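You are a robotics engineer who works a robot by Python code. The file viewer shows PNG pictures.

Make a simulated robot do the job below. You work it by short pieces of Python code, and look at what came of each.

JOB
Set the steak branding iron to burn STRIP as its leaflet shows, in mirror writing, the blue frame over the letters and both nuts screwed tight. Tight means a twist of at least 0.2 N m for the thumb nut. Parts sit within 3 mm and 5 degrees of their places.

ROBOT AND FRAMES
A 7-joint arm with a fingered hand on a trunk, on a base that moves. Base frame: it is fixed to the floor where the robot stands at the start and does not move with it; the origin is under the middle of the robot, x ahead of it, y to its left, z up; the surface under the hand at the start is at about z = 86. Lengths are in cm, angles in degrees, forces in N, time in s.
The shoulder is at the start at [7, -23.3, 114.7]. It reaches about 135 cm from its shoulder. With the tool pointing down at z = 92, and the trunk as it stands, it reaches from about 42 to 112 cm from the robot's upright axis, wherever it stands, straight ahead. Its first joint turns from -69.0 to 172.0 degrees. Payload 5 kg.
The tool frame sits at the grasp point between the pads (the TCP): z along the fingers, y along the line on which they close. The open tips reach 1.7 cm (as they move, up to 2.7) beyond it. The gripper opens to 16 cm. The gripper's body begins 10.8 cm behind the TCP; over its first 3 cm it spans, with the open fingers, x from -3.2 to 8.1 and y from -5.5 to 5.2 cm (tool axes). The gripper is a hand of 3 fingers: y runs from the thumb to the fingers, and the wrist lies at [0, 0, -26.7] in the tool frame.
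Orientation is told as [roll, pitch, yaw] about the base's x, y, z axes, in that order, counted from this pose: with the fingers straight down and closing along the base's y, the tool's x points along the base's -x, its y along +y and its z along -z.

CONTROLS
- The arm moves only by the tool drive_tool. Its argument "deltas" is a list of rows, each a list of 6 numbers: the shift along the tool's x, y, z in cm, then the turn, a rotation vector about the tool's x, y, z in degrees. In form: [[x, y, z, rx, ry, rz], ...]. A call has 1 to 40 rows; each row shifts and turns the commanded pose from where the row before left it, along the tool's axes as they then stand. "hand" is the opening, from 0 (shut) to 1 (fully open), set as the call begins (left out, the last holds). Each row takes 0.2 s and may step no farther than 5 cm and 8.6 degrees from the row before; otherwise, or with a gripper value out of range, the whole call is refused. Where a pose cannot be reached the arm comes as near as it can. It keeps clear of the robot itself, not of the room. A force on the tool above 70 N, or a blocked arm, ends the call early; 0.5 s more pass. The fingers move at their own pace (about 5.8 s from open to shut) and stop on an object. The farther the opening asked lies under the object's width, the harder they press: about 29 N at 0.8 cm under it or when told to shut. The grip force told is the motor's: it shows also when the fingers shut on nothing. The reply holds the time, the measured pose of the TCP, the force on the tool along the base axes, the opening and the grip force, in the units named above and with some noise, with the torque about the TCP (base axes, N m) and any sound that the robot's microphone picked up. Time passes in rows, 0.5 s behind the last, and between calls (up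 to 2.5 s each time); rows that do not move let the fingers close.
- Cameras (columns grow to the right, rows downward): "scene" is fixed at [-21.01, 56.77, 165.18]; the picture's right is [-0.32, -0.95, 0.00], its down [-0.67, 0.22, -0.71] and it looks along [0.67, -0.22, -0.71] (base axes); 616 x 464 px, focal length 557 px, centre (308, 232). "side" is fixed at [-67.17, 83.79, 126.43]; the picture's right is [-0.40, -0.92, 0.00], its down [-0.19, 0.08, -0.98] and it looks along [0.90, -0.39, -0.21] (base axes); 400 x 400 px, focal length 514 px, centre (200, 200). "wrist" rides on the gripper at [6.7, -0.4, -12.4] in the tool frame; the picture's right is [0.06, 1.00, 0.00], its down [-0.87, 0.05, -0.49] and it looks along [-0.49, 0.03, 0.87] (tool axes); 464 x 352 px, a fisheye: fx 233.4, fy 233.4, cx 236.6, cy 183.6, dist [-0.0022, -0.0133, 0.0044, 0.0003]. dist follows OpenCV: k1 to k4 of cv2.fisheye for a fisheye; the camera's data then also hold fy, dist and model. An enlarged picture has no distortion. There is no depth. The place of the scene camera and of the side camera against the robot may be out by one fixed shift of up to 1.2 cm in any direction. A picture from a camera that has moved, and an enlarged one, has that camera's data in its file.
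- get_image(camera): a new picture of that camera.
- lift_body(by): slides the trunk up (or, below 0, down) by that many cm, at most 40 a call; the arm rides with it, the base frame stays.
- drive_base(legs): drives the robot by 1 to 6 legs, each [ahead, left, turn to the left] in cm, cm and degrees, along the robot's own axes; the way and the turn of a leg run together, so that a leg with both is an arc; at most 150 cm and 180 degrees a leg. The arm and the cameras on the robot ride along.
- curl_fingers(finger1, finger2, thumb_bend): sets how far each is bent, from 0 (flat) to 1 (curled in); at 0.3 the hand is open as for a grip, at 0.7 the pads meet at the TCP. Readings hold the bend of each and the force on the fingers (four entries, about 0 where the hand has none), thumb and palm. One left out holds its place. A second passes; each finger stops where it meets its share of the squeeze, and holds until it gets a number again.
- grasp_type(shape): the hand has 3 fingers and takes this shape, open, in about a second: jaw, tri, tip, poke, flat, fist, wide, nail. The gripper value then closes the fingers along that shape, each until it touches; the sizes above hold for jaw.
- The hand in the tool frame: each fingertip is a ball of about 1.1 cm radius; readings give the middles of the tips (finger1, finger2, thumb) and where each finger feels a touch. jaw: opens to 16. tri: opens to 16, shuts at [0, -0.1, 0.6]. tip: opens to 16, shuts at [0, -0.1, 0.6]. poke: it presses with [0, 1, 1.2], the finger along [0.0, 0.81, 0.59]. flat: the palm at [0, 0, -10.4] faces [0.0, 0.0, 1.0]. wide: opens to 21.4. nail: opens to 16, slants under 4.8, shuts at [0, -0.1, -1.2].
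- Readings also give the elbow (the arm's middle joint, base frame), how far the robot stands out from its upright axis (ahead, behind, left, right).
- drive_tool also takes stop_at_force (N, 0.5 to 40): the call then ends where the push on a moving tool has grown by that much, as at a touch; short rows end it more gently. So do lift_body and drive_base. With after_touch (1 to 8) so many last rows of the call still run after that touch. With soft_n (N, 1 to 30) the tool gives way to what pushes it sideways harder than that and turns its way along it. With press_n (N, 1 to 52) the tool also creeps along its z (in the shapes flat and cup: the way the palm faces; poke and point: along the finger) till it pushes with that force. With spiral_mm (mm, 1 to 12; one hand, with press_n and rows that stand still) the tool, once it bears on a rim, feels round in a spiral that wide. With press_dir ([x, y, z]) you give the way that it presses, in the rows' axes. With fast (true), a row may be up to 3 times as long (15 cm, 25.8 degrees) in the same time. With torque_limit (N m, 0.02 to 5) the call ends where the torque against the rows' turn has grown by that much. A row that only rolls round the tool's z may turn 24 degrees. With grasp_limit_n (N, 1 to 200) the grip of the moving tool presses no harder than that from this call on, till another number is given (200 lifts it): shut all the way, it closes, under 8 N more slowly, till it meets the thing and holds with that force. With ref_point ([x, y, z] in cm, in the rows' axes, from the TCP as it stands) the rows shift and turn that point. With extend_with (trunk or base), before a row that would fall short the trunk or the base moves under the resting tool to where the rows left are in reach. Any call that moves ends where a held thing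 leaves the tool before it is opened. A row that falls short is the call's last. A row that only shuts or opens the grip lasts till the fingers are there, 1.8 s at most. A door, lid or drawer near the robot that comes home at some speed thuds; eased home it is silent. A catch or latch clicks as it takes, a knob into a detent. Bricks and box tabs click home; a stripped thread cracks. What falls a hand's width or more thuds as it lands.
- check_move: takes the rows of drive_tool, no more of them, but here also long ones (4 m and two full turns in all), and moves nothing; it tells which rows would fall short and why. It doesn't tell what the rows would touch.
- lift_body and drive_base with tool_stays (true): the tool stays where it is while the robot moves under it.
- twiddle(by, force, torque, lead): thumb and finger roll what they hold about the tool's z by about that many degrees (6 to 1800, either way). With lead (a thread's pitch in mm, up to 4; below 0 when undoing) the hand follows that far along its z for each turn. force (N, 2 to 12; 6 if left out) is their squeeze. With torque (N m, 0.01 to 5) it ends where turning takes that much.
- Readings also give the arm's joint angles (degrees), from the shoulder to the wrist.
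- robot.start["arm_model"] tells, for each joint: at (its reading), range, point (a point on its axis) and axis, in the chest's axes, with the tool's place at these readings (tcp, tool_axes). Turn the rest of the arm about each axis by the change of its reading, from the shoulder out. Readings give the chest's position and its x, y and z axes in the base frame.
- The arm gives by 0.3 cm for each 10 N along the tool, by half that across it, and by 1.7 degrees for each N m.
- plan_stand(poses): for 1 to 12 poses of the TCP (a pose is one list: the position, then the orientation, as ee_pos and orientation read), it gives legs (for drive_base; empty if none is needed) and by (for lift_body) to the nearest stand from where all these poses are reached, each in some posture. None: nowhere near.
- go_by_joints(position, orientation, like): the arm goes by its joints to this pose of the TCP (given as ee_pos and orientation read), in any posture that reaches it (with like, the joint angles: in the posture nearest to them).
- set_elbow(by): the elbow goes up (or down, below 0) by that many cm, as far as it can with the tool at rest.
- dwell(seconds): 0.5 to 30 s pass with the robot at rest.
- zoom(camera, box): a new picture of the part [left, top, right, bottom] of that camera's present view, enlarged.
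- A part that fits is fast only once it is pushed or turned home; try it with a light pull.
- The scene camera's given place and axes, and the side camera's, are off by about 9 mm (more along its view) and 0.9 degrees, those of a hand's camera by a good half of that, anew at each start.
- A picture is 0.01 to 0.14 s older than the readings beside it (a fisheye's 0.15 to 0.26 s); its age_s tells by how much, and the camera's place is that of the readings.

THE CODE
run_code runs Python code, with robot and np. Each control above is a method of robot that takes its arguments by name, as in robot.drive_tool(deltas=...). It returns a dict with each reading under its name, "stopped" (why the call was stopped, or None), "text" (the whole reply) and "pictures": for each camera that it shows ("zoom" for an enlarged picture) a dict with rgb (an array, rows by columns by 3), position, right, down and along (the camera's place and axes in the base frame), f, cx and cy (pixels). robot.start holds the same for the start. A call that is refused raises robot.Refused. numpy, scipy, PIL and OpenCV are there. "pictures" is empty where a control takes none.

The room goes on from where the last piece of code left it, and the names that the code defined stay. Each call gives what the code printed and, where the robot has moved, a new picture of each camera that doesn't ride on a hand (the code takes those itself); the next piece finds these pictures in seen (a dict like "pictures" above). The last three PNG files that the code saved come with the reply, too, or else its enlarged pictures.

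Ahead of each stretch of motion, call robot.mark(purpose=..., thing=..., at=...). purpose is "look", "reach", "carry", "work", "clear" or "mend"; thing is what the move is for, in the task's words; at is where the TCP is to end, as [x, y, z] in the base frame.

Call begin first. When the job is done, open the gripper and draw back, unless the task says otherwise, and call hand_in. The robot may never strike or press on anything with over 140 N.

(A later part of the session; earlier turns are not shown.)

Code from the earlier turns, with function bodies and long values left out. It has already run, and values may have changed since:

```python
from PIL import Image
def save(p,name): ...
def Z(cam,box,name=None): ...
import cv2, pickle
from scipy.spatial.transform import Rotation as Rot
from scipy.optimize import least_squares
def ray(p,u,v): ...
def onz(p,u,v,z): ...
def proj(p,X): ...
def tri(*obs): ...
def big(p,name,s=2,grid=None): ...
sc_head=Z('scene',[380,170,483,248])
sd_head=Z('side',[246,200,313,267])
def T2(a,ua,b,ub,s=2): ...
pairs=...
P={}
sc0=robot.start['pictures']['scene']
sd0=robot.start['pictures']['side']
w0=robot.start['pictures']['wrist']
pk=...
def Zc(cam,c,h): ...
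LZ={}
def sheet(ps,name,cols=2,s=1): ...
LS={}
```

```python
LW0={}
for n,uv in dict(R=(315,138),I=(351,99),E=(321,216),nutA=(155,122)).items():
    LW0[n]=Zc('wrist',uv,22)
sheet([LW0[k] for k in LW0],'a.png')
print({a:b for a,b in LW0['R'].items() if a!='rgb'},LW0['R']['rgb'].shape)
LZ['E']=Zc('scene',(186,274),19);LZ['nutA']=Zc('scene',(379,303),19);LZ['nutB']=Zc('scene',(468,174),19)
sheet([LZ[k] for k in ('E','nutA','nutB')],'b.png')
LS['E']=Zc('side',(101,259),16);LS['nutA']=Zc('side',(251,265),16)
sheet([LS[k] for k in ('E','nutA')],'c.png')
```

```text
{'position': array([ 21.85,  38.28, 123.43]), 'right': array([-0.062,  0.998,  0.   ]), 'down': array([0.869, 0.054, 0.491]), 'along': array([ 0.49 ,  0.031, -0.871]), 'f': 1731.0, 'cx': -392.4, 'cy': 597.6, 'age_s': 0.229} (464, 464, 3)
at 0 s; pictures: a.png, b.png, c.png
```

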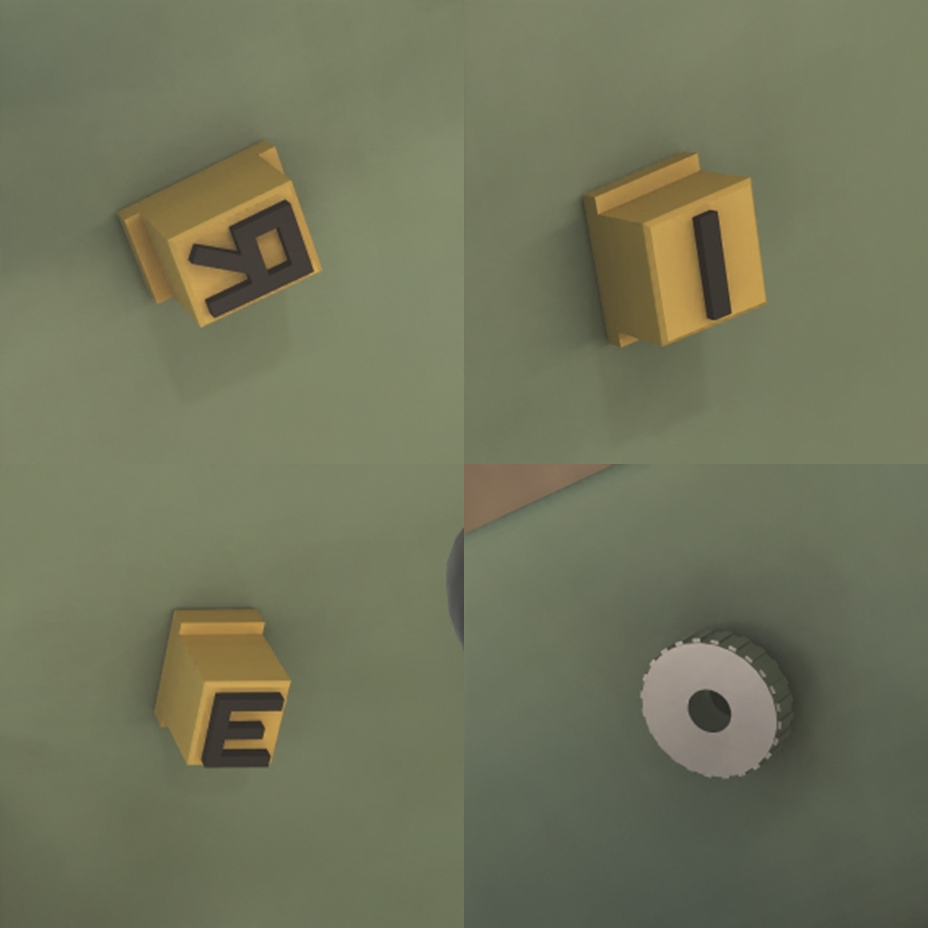

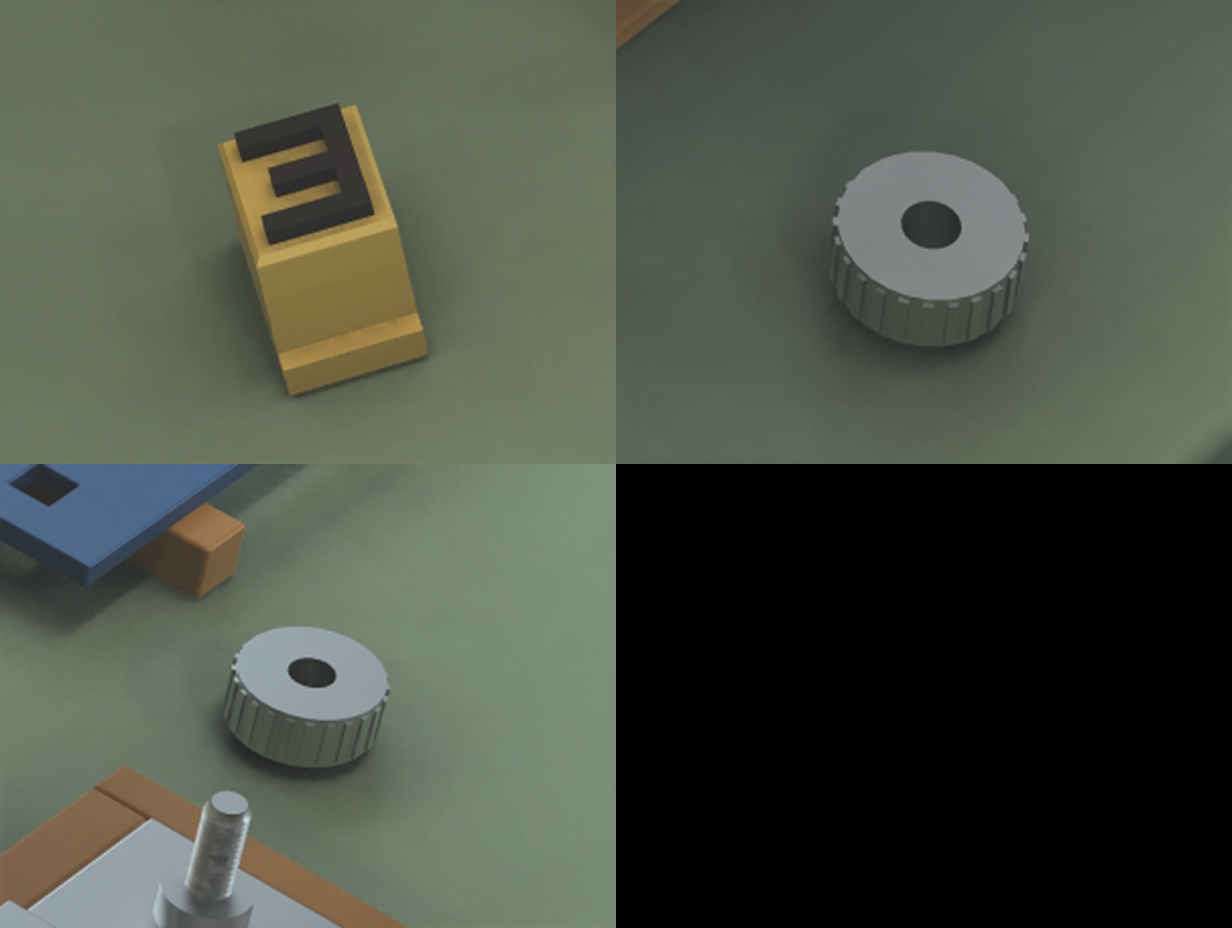

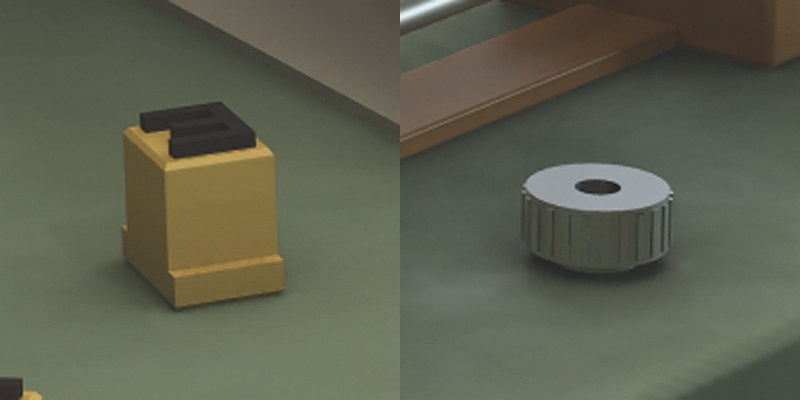

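```python
def Rtool(o): return Rot.from_euler('xyz',o,degrees=True).as_matrix()@np.diag([-1.,1,-1])
def camM(p):
    M=np.stack([p['right'],p['down'],p['along']],1); U,_,Vt=np.linalg.svd(M); return U@Vt
def corr(p,cam,V_=None):
    V_=V_ or V
    c=V_['c_'+cam]; M=camM(p); q=dict(p)
    q['position']=np.array(p['position'])+M@c[:3]
    M2=M@Rot.from_rotvec(np.radians(c[3:])).as_matrix()
    q['right'],q['down'],q['along']=M2.T
    return q
V={'c_scene':np.zeros(6),'c_side':np.zeros(6),'c_wrist':np.zeros(6),'zt':np.array([86.]),
   'ld':np.array([3.2,2.1,0.5,2.6,2.4]),
   'P':np.array([62.3,69.6,165.]),'T':np.array([45.4,67,25.]),'R':np.array([33.6,52,120.]),'I':np.array([26.4,57.2,25.]),'S':np.array([58.8,3.9,-60.]),'U':np.array([36.8,64,-120.]),'E':np.array([49.8,56.9,0.]),
   'head':np.array([48.8,7.4,25.,3.2]),'hd':np.array([3.4,2.24,2.52,9.4,2.0,4.4,13.3,4.4,21.8,-0.7]),
   'nutA':np.array([32.,26.]),'nutB':np.array([60.,-6.7]),'nh':np.array([1.4])}
PRI={'c_scene':(np.zeros(6),np.array([.9,.9,1.1,.6,.6,.6])),'c_side':(np.zeros(6),np.array([.9,.9,1.1,.6,.6,.6])),'c_wrist':(np.zeros(6),np.array([.3,.3,.4,.35,.35,.35])),'zt':(np.array([86.]),np.array([.5]))}
def frame(x,y,a,z):
    a=np.radians(a); return np.array([x,y,z]),np.array([np.cos(a),np.sin(a),0]),np.array([np.sin(a),-np.cos(a),0])
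def letter_local(V,kind,su,sr):
    L,W,hf,Lb,H=V['ld']
    return {'b':(su*Lb/2,sr*W/2,H),'t':(su*L/2,sr*W/2,hf),'f':(su*L/2,sr*W/2,0),'i':(su*Lb/2,sr*W/2,hf)}[kind]
def letter_pt(n,kind,su,sr):
    def f(V):
        o,u,r=frame(*V[n],V['zt'][0]); a,b,c=letter_local(V,kind,su,sr)
        return o+a*u+b*r+[0,0,c]
    return f
def head_pt(fn):
    def f(V):
        h=V['head'];o,u,r=frame(h[0],h[1],h[2],V['zt'][0]+h[3]); a,b,c=fn(V['hd']); return o+a*u+b*r+[0,0,c]
    return f
pocket=lambda i,su,sr: head_pt(lambda d:(su*d[0]/2,(i-2)*d[2]+sr*d[1]/2,0))
stud=lambda sr: head_pt(lambda d:(0,sr*d[3],d[4]))
rim=lambda su,sr: head_pt(lambda d:(su*d[5]/2,sr*d[6]/2,0))
plate=lambda su,sr: head_pt(lambda d:(su*d[7]/2,sr*d[8]/2,d[9]))
nutp=lambda n:(lambda V:np.array([*V[n],V['zt'][0]+V['nh'][0]]))
OBS=[]
def strip(p): return {k:v for k,v in p.items() if k!='rgb'}
def add(p,cam,fn,uv,off=(0,0),s=1,sig=1.5,tag='',view=None):
    OBS.append(dict(p=strip(p),cam=cam,fn=fn,uv=(np.array(uv,float)-off)/s,sig=sig,tag=tag,view=view))
    if view and view not in V:
        V[view]=np.zeros(6);PRI[view]=(np.zeros(6),np.array([.04,.04,.04,.1,.1,.1]))
def addL(p,cam,n,d,off=(0,0),s=1,sig=1.5,view=None):
    for k,uv in d.items():
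        add(p,cam,letter_pt(n,k[0],1 if k[1]=='+' else -1,1 if k[2]=='+' else -1),uv,off,s,sig,cam+n+k,view)
addL(LZ['P'],'scene','P',{'b++':(213,247),'b+-':(348,244),'b--':(383,128),'t++':(241,350),'t+-':(376,346),'f++':(250,377),'f+-':(384,372),'f--':(426,222)})
addL(LS['P'],'side','P',{'b++':(139,166),'b+-':(249,163),'b--':(269,123),'t++':(142,266),'t+-':(253,263),'f++':(144,296),'f+-':(254,292)})
addL(LZ['T'],'scene','T',{'b--':(897,277),'b-+':(1022,188),'b+-':(789,180),'t--':(944,376),'t-+':(1066,286),'f--':(953,401),'f-+':(1074,311)},(616,0))
addL(LS['T'],'side','T',{'b--':(601,176),'b-+':(694,143),'b+-':(503,146),'t--':(619,288),'t-+':(714,253),'f--':(620,319),'f-+':(714,284),'f+-':(498,278),'t+-':(496,248)},(400,0))
addL(LZ['R'],'scene','R',{'b++':(187,676),'b+-':(297,760),'b--':(434,637),'t++':(183,775),'t+-':(292,859),'f++':(189,802),'f+-':(297,885),'f--':(468,725),'t--':(465,699)},(0,464))
addL(LS['R'],'side','R',{'b++':(895,151),'b+-':(991,174),'b--':(1089,127),'t++':(883,266),'t+-':(979,292),'f++':(885,299),'f+-':(980,325),'f--':(1104,265),'t--':(1104,233)},(800,0))
addL(LZ['I'],'scene','I',{'b--':(901,770),'b-+':(1033,660),'b+-':(772,638),'t--':(938,866),'t-+':(1067,755),'f--':(944,889),'f-+':(1073,779),'t+-':(777,702)},(616,464))
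addL(LS['I'],'side','I',{'b--':(215,576),'b-+':(311,537),'b+-':(98,536),'t--':(233,702),'t-+':(331,659),'f--':(234,737),'f-+':(331,694),'t+-':(86,649),'f+-':(88,683)},(0,0))
for o in OBS[-9:]: o['uv']-= (0,400)
addL(LZ['S'],'scene','S',{'b--':(219,206),'b-+':(323,254),'b++':(403,182),'t--':(194,301),'t-+':(297,351),'f--':(191,326),'f-+':(293,376)})
addL(LZ['U'],'scene','U',{'b-+':(780,238),'b++':(966,266),'b+-':(1021,136),'f-+':(794,342),'f++':(1029,376),'f+-':(1080,247),'t++':(1021,352),'t+-':(1072,222),'t-+':(786,318)},(616,0))
addL(LZ['E'],'scene','E',{'b--':(258,266),'b-+':(397,228),'b+-':(218,146),'t--':(285,370),'t-+':(422,331),'f--':(292,395),'f-+':(428,355)})
addL(LS['E'],'side','E',{'b--':(165,170),'b-+':(273,154),'b+-':(123,133),'t--':(175,277),'t-+':(283,260),'f--':(176,307),'f-+':(284,291)})
addL(LW0['R'],'wrist','R',{'b+-':(291,180),'b--':(168,239),'b-+':(201,327),'b++':(322,270),'f--':(116,213),'f+-':(266,140),'t+-':(275,147),'t--':(124,220),'t-+':(157,303)},view='v0')
addL(LW0['I'],'wrist','I',{'b-+':(644,223),'b--':(751,177),'b+-':(767,302),'b++':(662,346),'t-+':(594,197),'t--':(697,153),'f-+':(584,195),'t++':(620,347)},(464,0),view='v0')
addL(LW0['E'],'wrist','E',{'b-+':(203,681),'b--':(290,680),'b++':(188,764),'t-+':(180,623),'t--':(264,622),'f-+':(175,610),'f--':(258,609),'f++':(154,714)},(0,464),view='v0')
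add(LW0['nutA'],'wrist',nutp('nutA'),(709.5,710.5),(464,464),tag='wnutA',view='v0')
add(LZ['nutA'],'scene',nutp('nutA'),(931.5,224.5),(616,0),tag='snutA')
add(LS['nutA'],'side',nutp('nutA'),(597.5,186.5),(400,0),tag='dnutA')
add(LZ['nutB'],'scene',nutp('nutB'),(312,672.5),(0,464),tag='snutB')
add(sd_head,'side',nutp('nutB'),(649,268),s=2,sig=.8,tag='dnutB')
for i,q in enumerate(pk):
    for (su,sr),uv in zip([(1,-1),(1,1),(-1,1),(-1,-1)],q): add(sc_head,'scene',pocket(i,su,sr),uv,s=2,sig=.8,tag=f'pk{i}')
for k,fn in dict(stud1=stud(-1),stud2=stud(1),rimA=rim(1,-1),rimB=rim(-1,-1),rimC=rim(-1,1),rimD=rim(1,1),plA=plate(1,-1),plB=plate(-1,-1),plC=plate(-1,1)).items():
    add(sc_head,'scene',fn,pairs[k][0],s=2,sig=.8,tag='s'+k)
    if k!='rimA': add(sd_head,'side',fn,pairs[k][1],s=2,sig=.8,tag='d'+k)
def camof(o,W):
    q=corr(o['p'],o['cam'],W)
    if o['view']: q=corr(q,'x',{'c_x':W[o['view']]})
    return q
def solve(keys=None,show=True):
    keys=keys or list(V); sz=[len(V[k]) for k in keys]; ix=np.cumsum([0]+sz)
    def un(x):
        W=dict(V)
        for k,a,b in zip(keys,ix[:-1],ix[1:]): W[k]=x[a:b]
        return W
    def res(x):
        W=un(x); r=[]; cache={}
        for o in OBS:
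            key=(o['cam'],o['view'],tuple(o['p']['position']),o['p']['cx'],o['p']['cy'],o['p']['f'])
            if key not in cache: cache[key]=camof(o,W)
            r.append((proj(cache[key],o['fn'](W))[0]-o['uv'])/o['sig'])
        for k,(m,s) in PRI.items():
            if k in keys: r.append((W[k]-m)/s)
        return np.concatenate(r)
    s=least_squares(res,np.concatenate([V[k] for k in keys]),loss='soft_l1',f_scale=2,max_nfev=30)
    V.update(un(s.x)); C=np.linalg.pinv(s.jac.T@s.jac); sd=un(np.sqrt(np.diag(C)))
    r=s.fun[:2*len(OBS)].reshape(-1,2)
    if show:
        for k in keys: print(k,V[k],'+-',sd[k])
    print('rms',np.sqrt((r**2).mean()),[(OBS[i]['tag'],r[i].round(1).tolist()) for i in np.argsort(-np.linalg.norm(r,axis=1))[:5]])
import time; t=time.time(); solve(); print(time.time()-t)
```

```text
c_scene [ 0.212 -0.082 -0.354 -0.161 -0.02   0.53 ] +- [0.399 0.42  0.674 0.097 0.243 0.248]
c_side [-1.208 -0.732  0.079 -0.277  1.309  0.129] +- [0.61  0.365 0.843 0.043 0.321 0.084]
c_wrist [-0.046  0.629  1.178  0.373 -0.136  0.758] +- [0.286 0.453 0.442 0.166 0.228 0.316]
zt [85.819] +- [0.438]
ld [3.335 2.118 0.591 2.608 2.571] +- [0.03  0.019 0.01  0.025 0.024]
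P [ 63.163  69.696 163.914] +- [0.724 0.479 0.465]
T [45.46  66.784 27.903] +- [0.611 0.412 0.487]
R [ 33.39   52.038 121.274] +- [0.542 0.331 0.386]
I [26.137 57.384 26.712] +- [0.515 0.336 0.381]
S [ 57.932   3.912 -59.541] +- [0.736 0.511 0.627]
U [  36.841   64.225 -118.626] +- [0.564 0.381 0.427]
E [49.47  56.719  2.237] +- [0.628 0.384 0.479]
head [48.253  7.351 24.224  3.242] +- [0.672 0.47  0.339 0.063]
hd [ 3.412  2.222  2.501  9.398  1.972  4.346 13.515  4.34  21.879 -0.65 ] +- [0.033 0.026 0.023 0.088 0.027 0.047 0.127 0.048 0.2   0.02 ]
nutA [32.023 25.74 ] +- [0.556 0.352]
nutB [58.773 -7.546] +- [0.77  0.587]
nh [1.254] +- [0.053]
v0 [-0.001  0.007  0.007  0.038 -0.014  0.067] +- [0.04  0.04  0.04  0.1   0.098 0.107]
rms 0.6768017751472586 [('sceneTb+-', [1.4, -2.2]), ('srimB', [-0.0, -2.4]), ('srimC', [0.6, -2.1]), ('sideRb--', [-0.2, 2.1]), ('sceneEb+-', [1.5, -1.4])]
15.341706037521362
at 0 s; pictures: none, as the robot has not moved
```

```python
last=robot.start
def pose(r=None):
    r=r or last; return np.array(r['ee_pos']),Rtool(r['orientation'])
def rows_between(p0,R0,p1,R1):
    return list(R0.T@(p1-p0))+list(np.degrees(Rot.from_matrix(R0.T@R1).as_rotvec()))
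def chk(wps,p=None,R=None):
    if p is None: p,R=pose()
    rows=[]
    for w in wps:
        p1=np.array(w[:3],float);R1=Rtool(w[3:]); rows.append([float(a) for a in rows_between(p,R,p1,R1)]);p,R=p1,R1
    r=robot.check_move(deltas=rows); print(r['text']); return r
r=chk([[45,62,105,0,0,40],[63.2,69.7,95,0,0,74],[63.2,69.7,88,0,0,74]])
print({k:v for k,v in r.items() if k not in('pictures','text')})
r=chk([[45,62,105,0,0,130],[63.2,69.7,95,0,0,254],[63.2,69.7,88,0,0,254]])
ps=[[63.2,69.7,88,0,0,74],[45.5,66.8,88,0,0,-62],[33.4,52,88,0,0,31],[26.1,57.4,88,0,0,117],[58,3.9,88,0,0,30],[46.2,11.9,91,0,0,-66],[50.3,2.8,91,0,0,114],[68,-12.5,88,0,0,114],[32,25.7,87,0,0,114]]
print(robot.plan_stand(poses=ps)['text'])
for q in ps: print(q,robot.plan_stand(poses=[q])['text'])
```

```text
would fall short: row 1, 2, 3 (row 1: the arm would meet the robot's body; short by 28.4 cm and 39.0 degrees; no clear posture reaches the last pose from here; it does with the base 0.0 cm ahead and 30.0 to the left; with extend_with the robot looks for a place from which the rows are in reach)
fingertips at the last pose, as now bent (base frame): [[54.1, 70.6, 87.5], [55.0, 73.5, 87.5], [72.0, 67.0, 87.7]]
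{'stopped': None, 'would fall short': "row 1, 2, 3 (row 1: the arm would meet the robot's body; short by 28.4 cm and 39.0 degrees; no clear posture reaches the last pose from here; it does with the base 0.0 cm ahead and 30.0 to the left; with extend_with the robot looks for a place from which the rows are in reach)", 'fingertips at the last pose, as now bent (base frame)': [[54.1, 70.6, 87.5], [55.0, 73.5, 87.5], [72.0, 67.0, 87.7]]}
would fall short: row 1, 2, 3 (row 1: the arm would meet the robot's body; short by 28.3 cm and 126.0 degrees; no clear posture reaches the last pose from here; it does with the base 42.4 cm ahead and 42.4 to the left and the trunk moved by -15.0; with extend_with the robot looks for a place from which the rows are in reach)
fingertips at the last pose, as now bent (base frame): [[72.3, 68.5, 87.5], [71.4, 65.7, 87.5], [54.4, 72.1, 87.7]]
legs: [[-15.0, 37.5, 0.0]]
by: 0.0
[63.2, 69.7, 88, 0, 0, 74] legs: [[7.5, 15.0, 0.0], [0.0, 0.0, 15.0]]
by: 0.0
[45.5, 66.8, 88, 0, 0, -62] legs: [[0.0, 7.5, 0.0], [0.0, 0.0, 15.0]]
by: 0.0
[33.4, 52, 88, 0, 0, 31] legs: [[0.0, 0.0, 15.0]]
by: 0.0
[26.1, 57.4, 88, 0, 0, 117] legs: [[0.0, 7.5, 0.0], [0.0, 0.0, 15.0]]
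by: 0.0
[58, 3.9, 88, 0, 0, 30] legs: []
by: 0.0
[46.2, 11.9, 91, 0, 0, -66] legs: []
by: 0.0
[50.3, 2.8, 91, 0, 0, 114] legs: []
by: 0.0
[68, -12.5, 88, 0, 0, 114] legs: []
by: 0.0
[32, 25.7, 87, 0, 0, 114] legs: []
by: 0.0
at 0 s; pictures: scene, side
```

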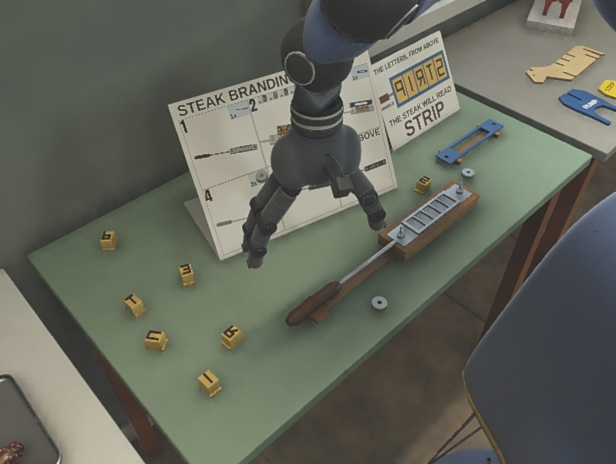

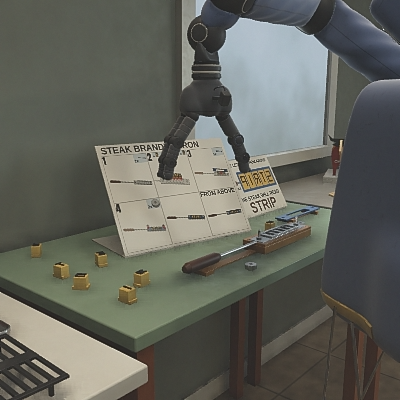

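```python
AM=robot.start['arm_model']; q0=np.array(AM['at']); PT=np.array(AM['point']); AX=np.array(AM['axis']); AX/=np.linalg.norm(AX,axis=1)[:,None]; RG=np.array(AM['range'])
def fk(q):
    R=np.eye(3);t=np.zeros(3);pts=[]
    for i in range(7):
        pts.append(R@PT[i]+t)
        Ri=Rot.from_rotvec(AX[i]*np.radians(q[i]-q0[i])).as_matrix()
        t=t+R@(PT[i]-Ri@PT[i]);R=R@Ri
    return R@np.array(AM['tcp'])+t,R@np.array(AM['tool_axes']).T,np.array(pts)
def ik(p,R,qs,w=0.01):
    mid=RG.mean(1);hw=(RG[:,1]-RG[:,0])/2
    def f(q):
        a,B,_=fk(q); return np.r_[a-p,30*Rot.from_matrix(B@R.T).as_rotvec(),0.3*(((q-mid)/hw)**3)[:6]]
    s=least_squares(f,qs); return s.x,np.linalg.norm(s.fun[:6])
def torob(w,st,dz=0):
    c=Rot.from_euler('z',-st[2],degrees=True).as_matrix()
    return np.r_[c@(np.array(w[:3],float)-[st[0],st[1],dz]),w[3],w[4],w[5]-st[2]]
tg={'start':[28.4,38.8,111,0,0,0],'P':[63.2,69.7,88,0,0,74],'T':[45.5,66.8,88,0,0,118],'R':[33.4,52,88,0,0,31],'I':[26.1,57.4,88,0,0,117],'S':[58,3.9,88,0,0,30],'h0':[46.2,11.9,91,0,0,114],'h4':[50.3,2.8,91,0,0,114],'fr':[68,-12.5,88,0,0,114],'nutA':[32,25.7,87,0,0,114],'via':[38,40,100,0,0,114]}
for st in ([-12,12,28],[-14,16,20],[-8,4,35]):
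    print(st);qs=q0.copy()
    for k,w in tg.items():
        a=torob(w,st); q,e=ik(a[:3]-[0.38,0,114.6],Rtool(a[3:]),qs); q[6]=(q[6]+180)%360-180;qs=q
        el=fk(q)[2][3]+[0.38,0,114.6]; el=Rot.from_euler('z',st[2],degrees=True).apply(el)+[st[0],st[1],0]
        print(' ',k,a[:3].round(0),q.round(0),round(e,2),el.round(0))
```

```text
[-12, 12, 28]
  start [ 48.   5. 111.] [ 142.   19. -103.  126.  -63.   42.  139.] 0.0 [ 42.  -3. 157.]
  P [93. 16. 88.] [ 111.   -9. -128.   55.  -67.   40.   19.] 0.01 [ 46.  30. 132.]
  T [76. 21. 88.] [ 116.   -4. -118.   83.  -63.   30.   -2.] 0.0 [ 46.  25. 138.]
  R [59. 14. 88.] [ 121.    5. -113.  114.  -60.   20.  104.] 0.0 [ 49.  16. 142.]
  I [55. 22. 88.] [ 120.   -3. -110.  110.  -60.   22.   24.] 0.0 [ 45.  23. 142.]
  S [ 58. -40.  88.] [ 131.   62. -130.  127.  -78.   13.   58.] 0.0 [ 48. -37. 132.]
  h0 [ 51. -27.  91.] [ 132.   52. -124.  139.  -72.   17.   -4.] 0.0 [ 50. -30. 138.]
  h4 [ 51. -37.  91.] [ 137.   64. -129.  137.  -80.   16.  -18.] 0.01 [ 46. -40. 133.]
  fr [ 59. -59.  88.] [ 135.   76. -132.  112.  -89.   10.  -54.] 0.01 [ 42. -47. 124.]
  nutA [45. -9. 87.] [ 124.   28. -115.  144.  -62.   11.   26.] 0.01 [ 54.  -6. 142.]
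  via [ 57.   1. 100.] [ 132.   20. -113.  123.  -62.   30.   16.] 0.0 [ 49.  -0. 150.]
[-14, 16, 20]
  start [ 48.   7. 111.] [ 141.   17. -102.  125.  -62.   42.  133.] 0.0 [ 38.  -4. 157.]
  P [91. 24. 88.] [ 111.  -16. -129.   50.  -66.   43.   15.] 0.01 [ 42.  31. 131.]
  T [73. 27. 88.] [ 116.   -9. -116.   82.  -63.   30.   -6.] 0.0 [ 43.  25. 138.]
  R [57. 18. 88.] [ 121.    2. -112.  113.  -60.   21.  100.] 0.0 [ 46.  15. 142.]
  I [52. 25. 88.] [ 121.   -6. -108.  110.  -59.   22.   20.] 0.0 [ 43.  22. 142.]
  S [ 64. -36.  88.] [ 128.   55. -128.  121.  -74.   15.   51.] 0.0 [ 43. -35. 134.]
  h0 [ 55. -24.  91.] [ 130.   47. -123.  134.  -70.   17.  -12.] 0.0 [ 44. -29. 139.]
  h4 [ 56. -34.  91.] [ 134.   58. -128.  132.  -76.   17.  -26.] 0.0 [ 40. -38. 136.]
  fr [ 67. -55.  88.] [ 130.   65. -133.  105.  -80.   14.  -58.] 0.0 [ 38. -43. 130.]
  nutA [47. -7. 87.] [ 123.   26. -115.  141.  -62.   12.   18.] 0.01 [ 50.  -9. 142.]
  via [ 57.   5. 100.] [ 132.   16. -112.  121.  -61.   30.   10.] 0.0 [ 44.  -1. 150.]
[-8, 4, 35]
  start [ 50.   8. 111.] [ 141.   16. -104.  122.  -62.   42.  146.] 0.0 [ 47.  -1. 157.]
  P [96. 13. 88.] [ 110.   -9. -131.   51.  -67.   42.   23.] 0.01 [ 47.  29. 131.]
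  T [80. 21. 88.] [ 115.   -5. -120.   78.  -64.   31.    1.] 0.0 [ 48.  25. 137.]
  R [61. 16. 88.] [ 120.    4. -114.  109.  -60.   22.  109.] 0.0 [ 52.  17. 142.]
  I [59. 24. 88.] [ 120.   -4. -111.  104.  -60.   23.   27.] 0.0 [ 47.  23. 141.]
  S [ 54. -38.  88.] [ 132.   63. -129.  133.  -78.   13.   70.] 0.0 [ 57. -38. 132.]
  h0 [ 49. -25.  91.] [ 132.   50. -122.  143.  -71.   17.    9.] 0.01 [ 59. -27. 139.]
  h4 [ 47. -34.  91.] [ 137.   63. -127.  143.  -78.   17.   -4.] 0.01 [ 56. -39. 134.]
  fr [ 53. -57.  88.] [ 131.   83. -122.  121.  -95.    8.  -42.] 0.01 [ 50. -51. 120.]
  nutA [45. -5. 87.] [ 123.   24. -114.  142.  -61.   12.   36.] 0.01 [ 59.  -1. 142.]
  via [ 58.   3. 100.] [ 132.   18. -113.  120.  -62.   30.   23.] 0.0 [ 53.   1. 150.]
at 0 s; pictures: none, as the robot has not moved
```

```python
def sim(st,wps,dz=0):
    return chk([torob(w,st,dz) for w in [tg['start']]+wps])
for st in ([-15,15,25],[-16,20,22]):
    print('==',st)
    sim(st,[[40,60,106,0,0,90],[55,69,98,0,0,200],[63.2,69.7,94,0,0,254],[63.2,69.7,88,0,0,254],[63.2,69.7,94,0,0,254],[45,62,97,0,0,210],[38,40,98,0,0,160],[46.2,11.9,95,0,0,114],[46.2,11.9,90,0,0,114]])
    sim(st,[[40,60,106,0,0,30],[55,69,98,0,0,60],[63.2,69.7,94,0,0,74],[63.2,69.7,88,0,0,74],[63.2,69.7,94,0,0,74],[45,62,97,0,0,30],[38,40,98,0,0,-20],[46.2,11.9,95,0,0,-66],[46.2,11.9,90,0,0,-66]])
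    sim(st,[[26,57,95,0,0,117],[26,57,88,0,0,117],[33,52,95,0,0,211],[33,52,88,0,0,211],[32,25.7,95,0,0,114],[32,25.7,87,0,0,114],[44,16,92,0,0,114],[58,4,88,0,0,30],[68,-12.5,88,0,0,114],[52,-1,91,0,0,114]])
```

```text
== [-15, 15, 25]
every row is in reach
fingertips at the last pose, as now bent (base frame): [[45.0, -30.1, 89.5], [45.0, -27.1, 89.5], [63.2, -29.0, 89.7]]
every row is in reach
fingertips at the last pose, as now bent (base frame): [[63.0, -27.4, 89.5], [63.0, -30.4, 89.5], [44.8, -28.6, 89.7]]
every row is in reach
fingertips at the last pose, as now bent (base frame): [[44.7, -44.2, 90.5], [44.8, -41.2, 90.5], [63.0, -43.1, 90.7]]
== [-16, 20, 22]
every row is in reach
fingertips at the last pose, as now bent (base frame): [[45.5, -32.7, 89.4], [45.4, -29.7, 89.4], [63.7, -30.6, 89.7]]
every row is in reach
fingertips at the last pose, as now bent (base frame): [[63.4, -29.1, 89.5], [63.5, -32.1, 89.5], [45.3, -31.2, 89.6]]
every row is in reach
fingertips at the last pose, as now bent (base frame): [[46.0, -46.8, 90.4], [45.9, -43.8, 90.4], [64.2, -44.7, 90.7]]
at 0 s; pictures: scene, side
```

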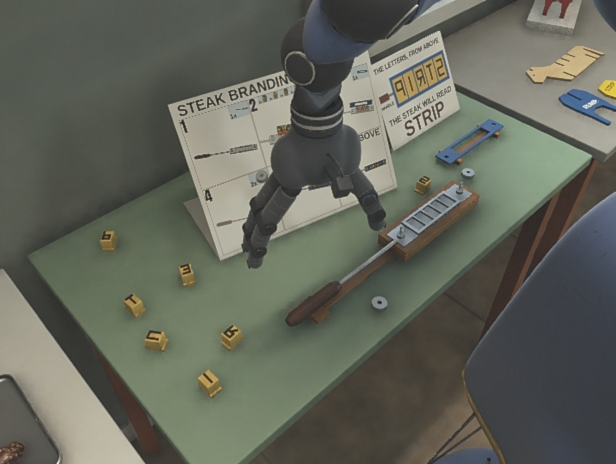

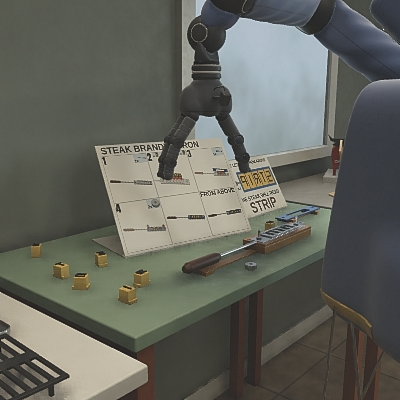

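```python
f1=Zc('scene',(256,250),26);f2=Zc('scene',(376,215),26);f3=Zc('side',(166,168),18);f4=Zc('side',(243,164),18)
f5=Zc('wrist',(105,180),45);f6=Zc('wrist',(375,185),45)
sheet([f1,f2],'a.png');sheet([f3,f4],'b.png',s=1.5);sheet([f5,f6],'c.png')
p,R=pose()
for t_ in robot.start['fingertips']:
    X=p+R@t_
    print([proj(corr(f,c),X)[0].round(0) for f,c in((f1,'scene'),(f2,'scene'),(f3,'side'),(f4,'side'),(f5,'wrist'),(f6,'wrist'))],[proj(f,X)[0].round(0) for f in (f5,f6)])
sc_fr=Z('scene',[420,105,523,183]); sd_fr=Z('side',[268,185,328,245])
```

```text
[array([320., 380.]), array([-751.,  693.]), array([250., 282.]), array([-606.,  327.]), array([1334.,  113.]), array([213.,  96.])] [array([1284.,  162.]), array([165., 142.])]
[array([264., 242.]), array([-807.,  554.]), array([186., 257.]), array([-670.,  301.]), array([1275.,  270.]), array([156., 246.])] [array([1232.,  302.]), array([115., 277.])]
[array([1406.,   16.]), array([335., 328.]), array([1093.,  197.]), array([237., 241.]), array([223., 159.]), array([-854.,  140.])] [array([264., 190.]), array([-814.,  169.])]
at 0 s; pictures: a.png, b.png, c.png
```

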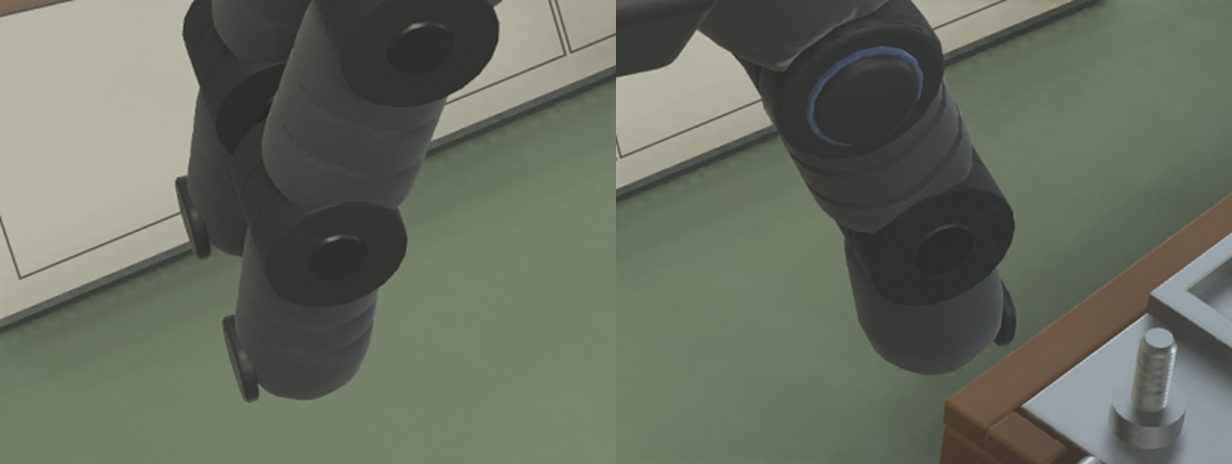

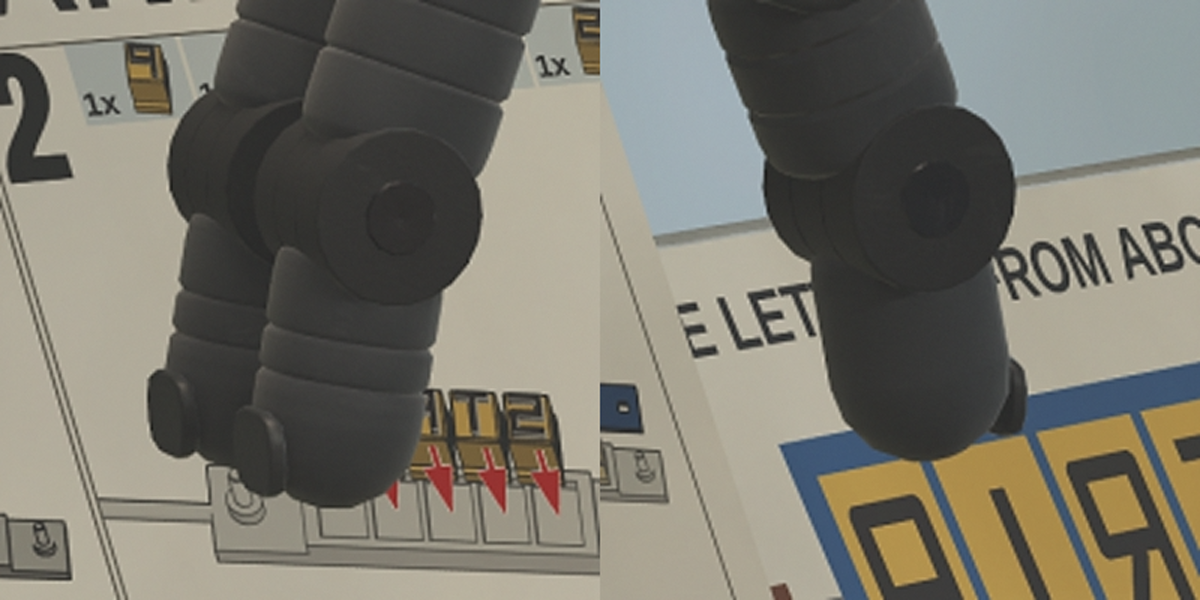

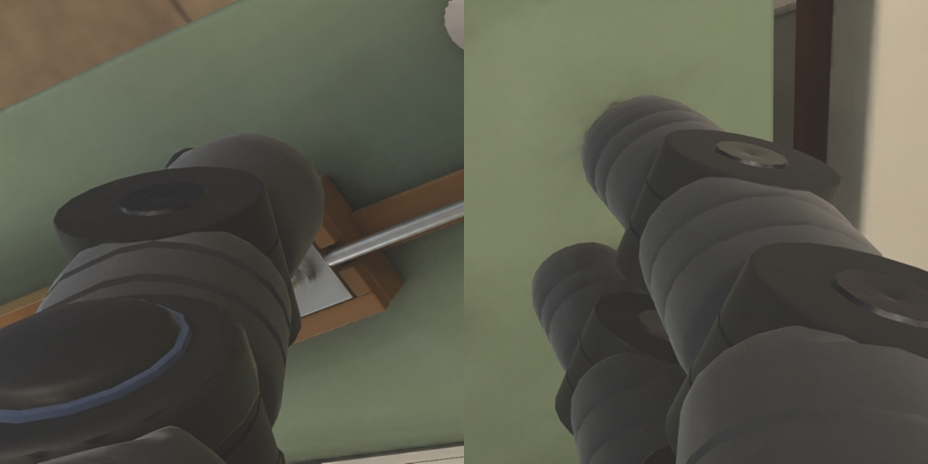

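```python
tipsW=[p+R@np.array(t_) for t_ in ([1.5,8.97,.65],[-1.5,8.97,.65],[0,-9.2,.5])]
const=lambda X:(lambda V:X)
add(f1,'scene',const(tipsW[0]),(304,334),sig=5,tag='sf1');add(f2,'scene',const(tipsW[2]),(314,303),sig=5,tag='sth')
add(f3,'side',const(tipsW[0]),(339,422),s=1.5,sig=5,tag='df1');add(f4,'side',const(tipsW[2]),(318,369),s=1.5,sig=5,tag='dth')
add(f6,'wrist',const(tipsW[0]),(184,155),sig=8,tag='wf1');add(f6,'wrist',const(tipsW[1]),(124,292),sig=8,tag='wf2');add(f5,'wrist',const(tipsW[2]),(250,195),sig=8,tag='wth')
solve()
big(sc_fr,'a.png');big(sd_fr,'b.png',3)
```

```text
c_scene [ 0.723  0.422 -1.258 -0.203 -0.226 -0.09 ] +- [0.235 0.137 0.317 0.091 0.169 0.153]
c_side [ 0.188 -0.674 -0.885 -0.25   0.793 -0.096] +- [0.38  0.097 0.457 0.041 0.203 0.058]
c_wrist [-0.004 -0.063  0.457  0.594  0.073  0.131] +- [0.097 0.078 0.086 0.161 0.191 0.194]
zt [86.034] +- [0.146]
ld [3.329 2.113 0.591 2.603 2.572] +- [0.017 0.011 0.009 0.015 0.014]
P [ 61.546  69.988 163.961] +- [0.236 0.204 0.367]
T [43.947 66.942 29.972] +- [0.164 0.151 0.349]
R [ 32.126  52.068 121.98 ] +- [0.106 0.076 0.281]
I [24.814 57.338 27.426] +- [0.105 0.089 0.278]
S [ 57.32    4.122 -58.122] +- [0.252 0.197 0.562]
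U [  35.401   64.28  -117.627] +- [0.136 0.126 0.33 ]
E [48.098 56.93   3.97 ] +- [0.164 0.124 0.351]
head [47.577  7.468 24.925  3.264] +- [0.207 0.172 0.212 0.057]
hd [ 3.412  2.232  2.513  9.443  1.975  4.347 13.58   4.341 21.977 -0.648] +- [0.021 0.019 0.014 0.052 0.023 0.034 0.075 0.036 0.112 0.02 ]
nutA [31.095 25.736] +- [0.113 0.092]
nutB [58.3   -7.382] +- [0.284 0.246]
nh [1.278] +- [0.05]
v0 [0.005 0.002 0.006 0.033 0.016 0.022] +- [0.038 0.038 0.039 0.098 0.093 0.097]
rms 0.5392719541623359 [('srimB', [-0.1, -2.3]), ('sideRb--', [-0.2, 2.1]), ('srimC', [0.5, -2.0]), ('sceneIt-+', [0.8, 1.7]), ('drimD', [-1.7, -0.0])]
at 0 s; pictures: a.png, b.png
```

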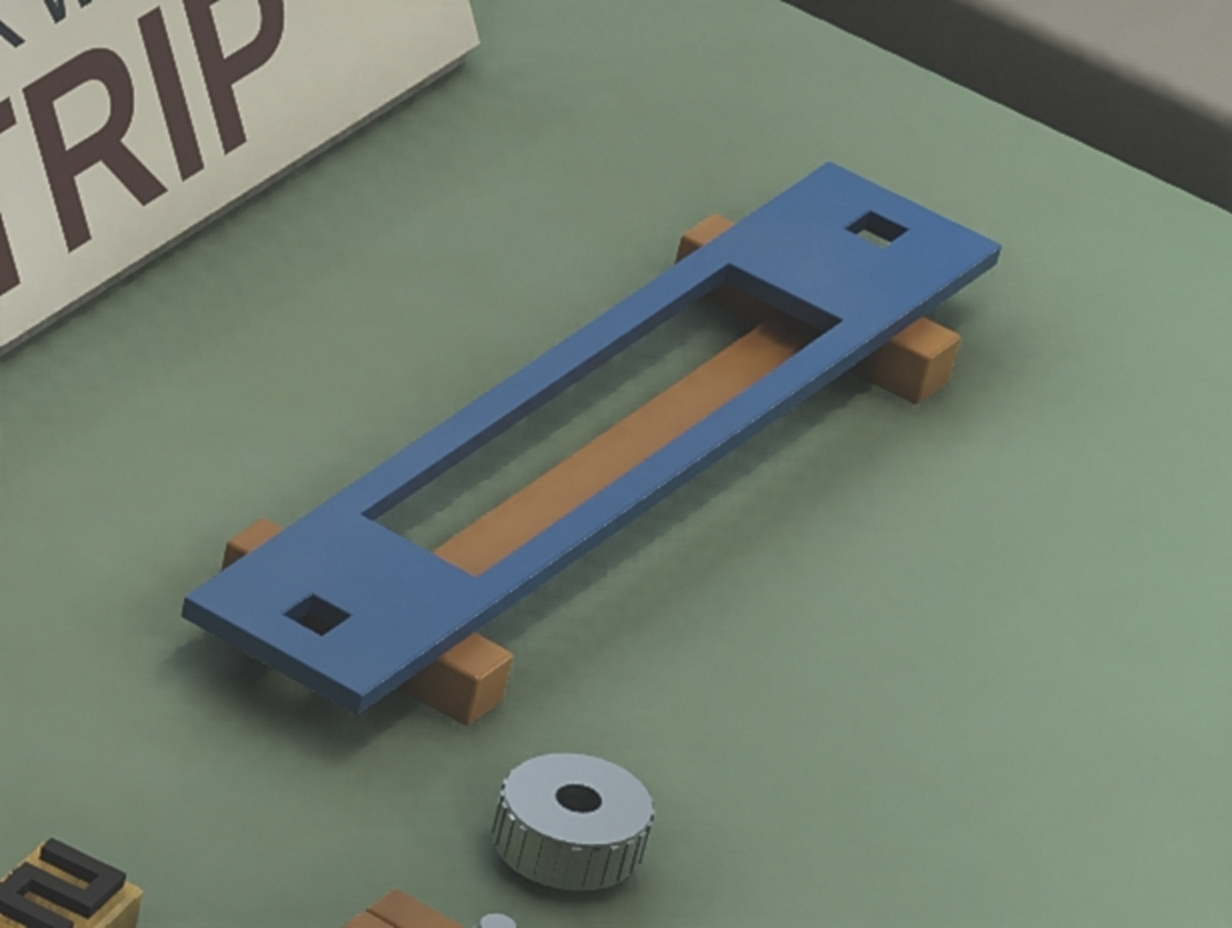

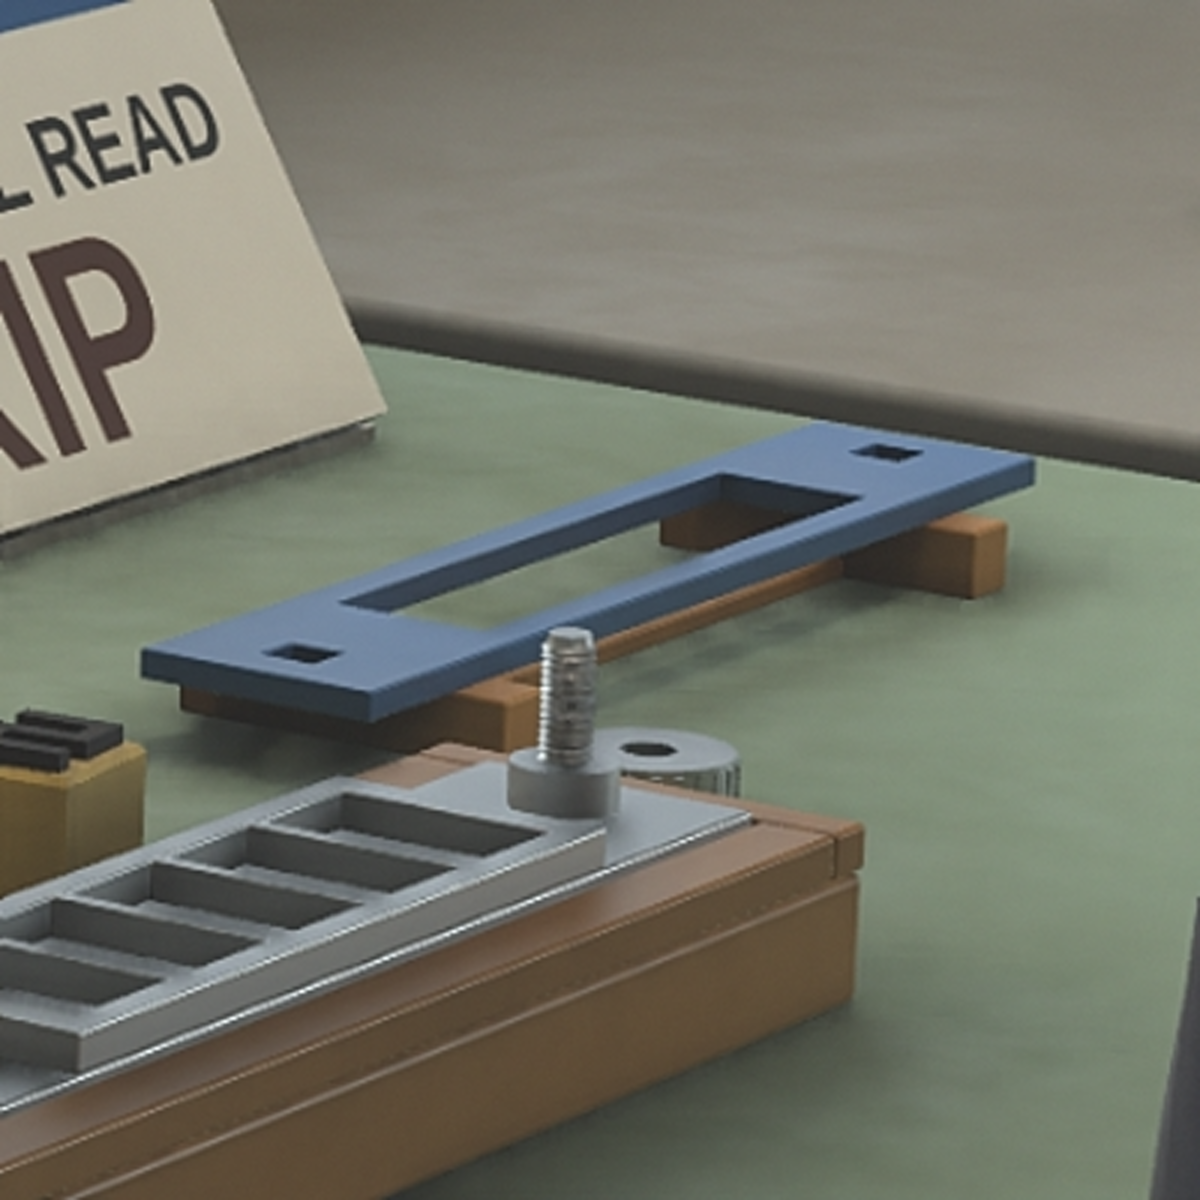

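```python
V['fr']=np.array([68.,-13.,22.,1.7]);V['fd']=np.array([4.4,22.,2.9,12.5,9.4,0.95,0.5])
def fr_local(d,kind,su,sr):
    return {'o':(su*d[0]/2,sr*d[1]/2,0),'b':(su*d[0]/2,sr*d[1]/2,-d[6]),'w':(su*d[2]/2,sr*d[3]/2,0),'1':(su*d[5]/2,-d[4]+sr*d[5]/2,0),'2':(su*d[5]/2,d[4]+sr*d[5]/2,0)}[kind]
def fr_pt(k):
    def f(V):
        h=V['fr'];o,u,r=frame(h[0],h[1],h[2],V['zt'][0]+h[3]); a,b,c=fr_local(V['fd'],k[0],1 if k[1]=='+' else -1,1 if k[2]=='+' else -1); return o+a*u+b*r+[0,0,c]
    return f
for k,uv in {'o+-':(185,597),'o--':(362,696),'o-+':(1001,246),'o++':(829,161),'b+-':(182,616),'b--':(359,714),'b-+':(997,263),'w+-':(361,515),'w--':(477,577),'w-+':(843,320),'w++':(728,263),'1+-':(284,615),'1--':(322,636),'1-+':(351,615),'1++':(313,594),'2+-':(846,229),'2--':(884,248),'2-+':(909,230),'2++':(871,211)}.items(): add(sc_fr,'scene',fr_pt(k),uv,s=2,sig=.8,tag='sfr'+k)
for k,uv in {'o+-':(141,650),'o--':(371,692),'o-+':(1034,456),'o++':(820,423),'b+-':(141,678),'b--':(371,722),'b-+':(1033,484),'w+-':(338,602),'w-+':(863,497),'w++':(720,473)}.items(): add(sd_fr,'side',fr_pt(k),uv,s=3,sig=.9,tag='dfr'+k)
solve()
robot.mark(purpose='reach',thing='letter P (a stand that reaches all the letters)',at=[28.4,38.8,111.0])
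last=robot.drive_base(legs=[[-12.4,15.3,27]],tool_stays=True);print(last['text'])
if not last['stopped']:
    last=robot.grasp_type(shape='tip');print(last['text'])
```

```text
c_scene [ 0.736  0.382 -1.257 -0.231 -0.235 -0.092] +- [0.234 0.128 0.317 0.084 0.168 0.152]
c_side [ 0.173 -0.686 -0.9   -0.257  0.8   -0.098] +- [0.379 0.094 0.457 0.039 0.203 0.057]
c_wrist [-0.001 -0.063  0.46   0.604  0.075  0.128] +- [0.097 0.078 0.086 0.16  0.191 0.194]
zt [86.033] +- [0.146]
ld [3.329 2.113 0.591 2.603 2.573] +- [0.017 0.011 0.009 0.015 0.014]
P [ 61.527  69.994 163.962] +- [0.233 0.204 0.367]
T [43.936 66.947 29.966] +- [0.163 0.151 0.348]
R [ 32.118  52.072 121.979] +- [0.105 0.076 0.281]
I [24.807 57.342 27.428] +- [0.104 0.089 0.278]
S [ 57.296   4.141 -58.113] +- [0.25  0.196 0.561]
U [  35.392   64.284 -117.626] +- [0.134 0.126 0.331]
E [48.085 56.935  3.968] +- [0.162 0.124 0.351]
head [47.558  7.482 24.919  3.265] +- [0.204 0.171 0.211 0.054]
hd [ 3.411  2.231  2.512  9.438  1.976  4.349 13.574  4.343 21.966 -0.647] +- [0.021 0.019 0.013 0.052 0.023 0.034 0.075 0.036 0.112 0.02 ]
nutA [31.087 25.74 ] +- [0.112 0.092]
nutB [58.273 -7.362] +- [0.282 0.245]
nh [1.277] +- [0.049]
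v0 [0.006 0.001 0.006 0.034 0.018 0.022] +- [0.038 0.038 0.039 0.098 0.093 0.097]
fr [ 68.463 -13.741  24.942   1.525] +- [0.345 0.29  0.213 0.076]
fd [ 4.169 21.594  2.736 12.351  9.418  0.913  0.454] +- [0.029 0.119 0.033 0.078 0.053 0.02  0.02 ]
rms 0.5254205074449455 [('srimB', [-0.0, -2.2]), ('sideRb--', [-0.2, 2.1]), ('srimC', [0.6, -2.0]), ('drimD', [-1.9, -0.0]), ('sceneIt-+', [0.7, 1.7])]
clock: 4.6
ee_pos: [28.55, 39.23, 110.92]
orientation: [0.1, -0.1, 0.4]
wrist_force: [0.0, -0.3, 0.2]
wrist_torque: [0.01, -0.02, -0.04]
finger_gap: 15.99
grip_force: 0.1
shape: jaw
bend: [0.3, 0.3, 0.3]
finger forces: [0.1, 0.0, 0.0, 0.1, 0.1, 0.1]
fingertips: [[1.51, 9.0, 0.55], [-1.55, 8.97, 0.65], [-0.05, -9.22, 0.48]]
joint angles: [126.4, 20.5, -87.3, 122.1, -84.0, 36.7, 131.5]
elbow: [47.69, 0.17, 146.92]
trunk travel left (down, up): [-53.7, 40.3]
robot x, y, heading: [-14.88, 12.04, 27.6]
stands out: [60.1, 28.0, 28.0, 47.2]
chest position: [-14.64, 12.04, 114.71]
chest axes: [[0.8874, 0.4611, -0.0039], [-0.4611, 0.8874, 0.0026], [0.0047, -0.0005, 1.0]]
clock: 5.5
ee_pos: [28.52, 39.28, 110.93]
orientation: [0.1, -0.1, 0.4]
wrist_force: [-0.2, 0.3, 0.0]
wrist_torque: [-0.01, -0.01, 0.04]
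finger_gap: 15.99
grip_force: 0.0
shape: tip
bend: [0.3, 0.3, 0.3]
finger forces: [0.1, 0.1, 0.0, 0.1, 0.0, 0.1]
fingertips: [[1.51, 9.0, 0.55], [-1.55, 8.97, 0.65], [-0.05, -9.22, 0.48]]
joint angles: [126.4, 20.4, -87.3, 122.1, -84.0, 36.7, 131.5]
elbow: [47.55, 0.27, 146.83]
trunk travel left (down, up): [-53.7, 40.3]
robot x, y, heading: [-14.87, 12.03, 27.5]
stands out: [60.1, 28.0, 28.0, 47.1]
chest position: [-14.65, 12.06, 114.71]
chest axes: [[0.8874, 0.4609, -0.0039], [-0.4609, 0.8874, 0.0024], [0.0045, -0.0003, 1.0]]
at 6 s; pictures: scene, side
```

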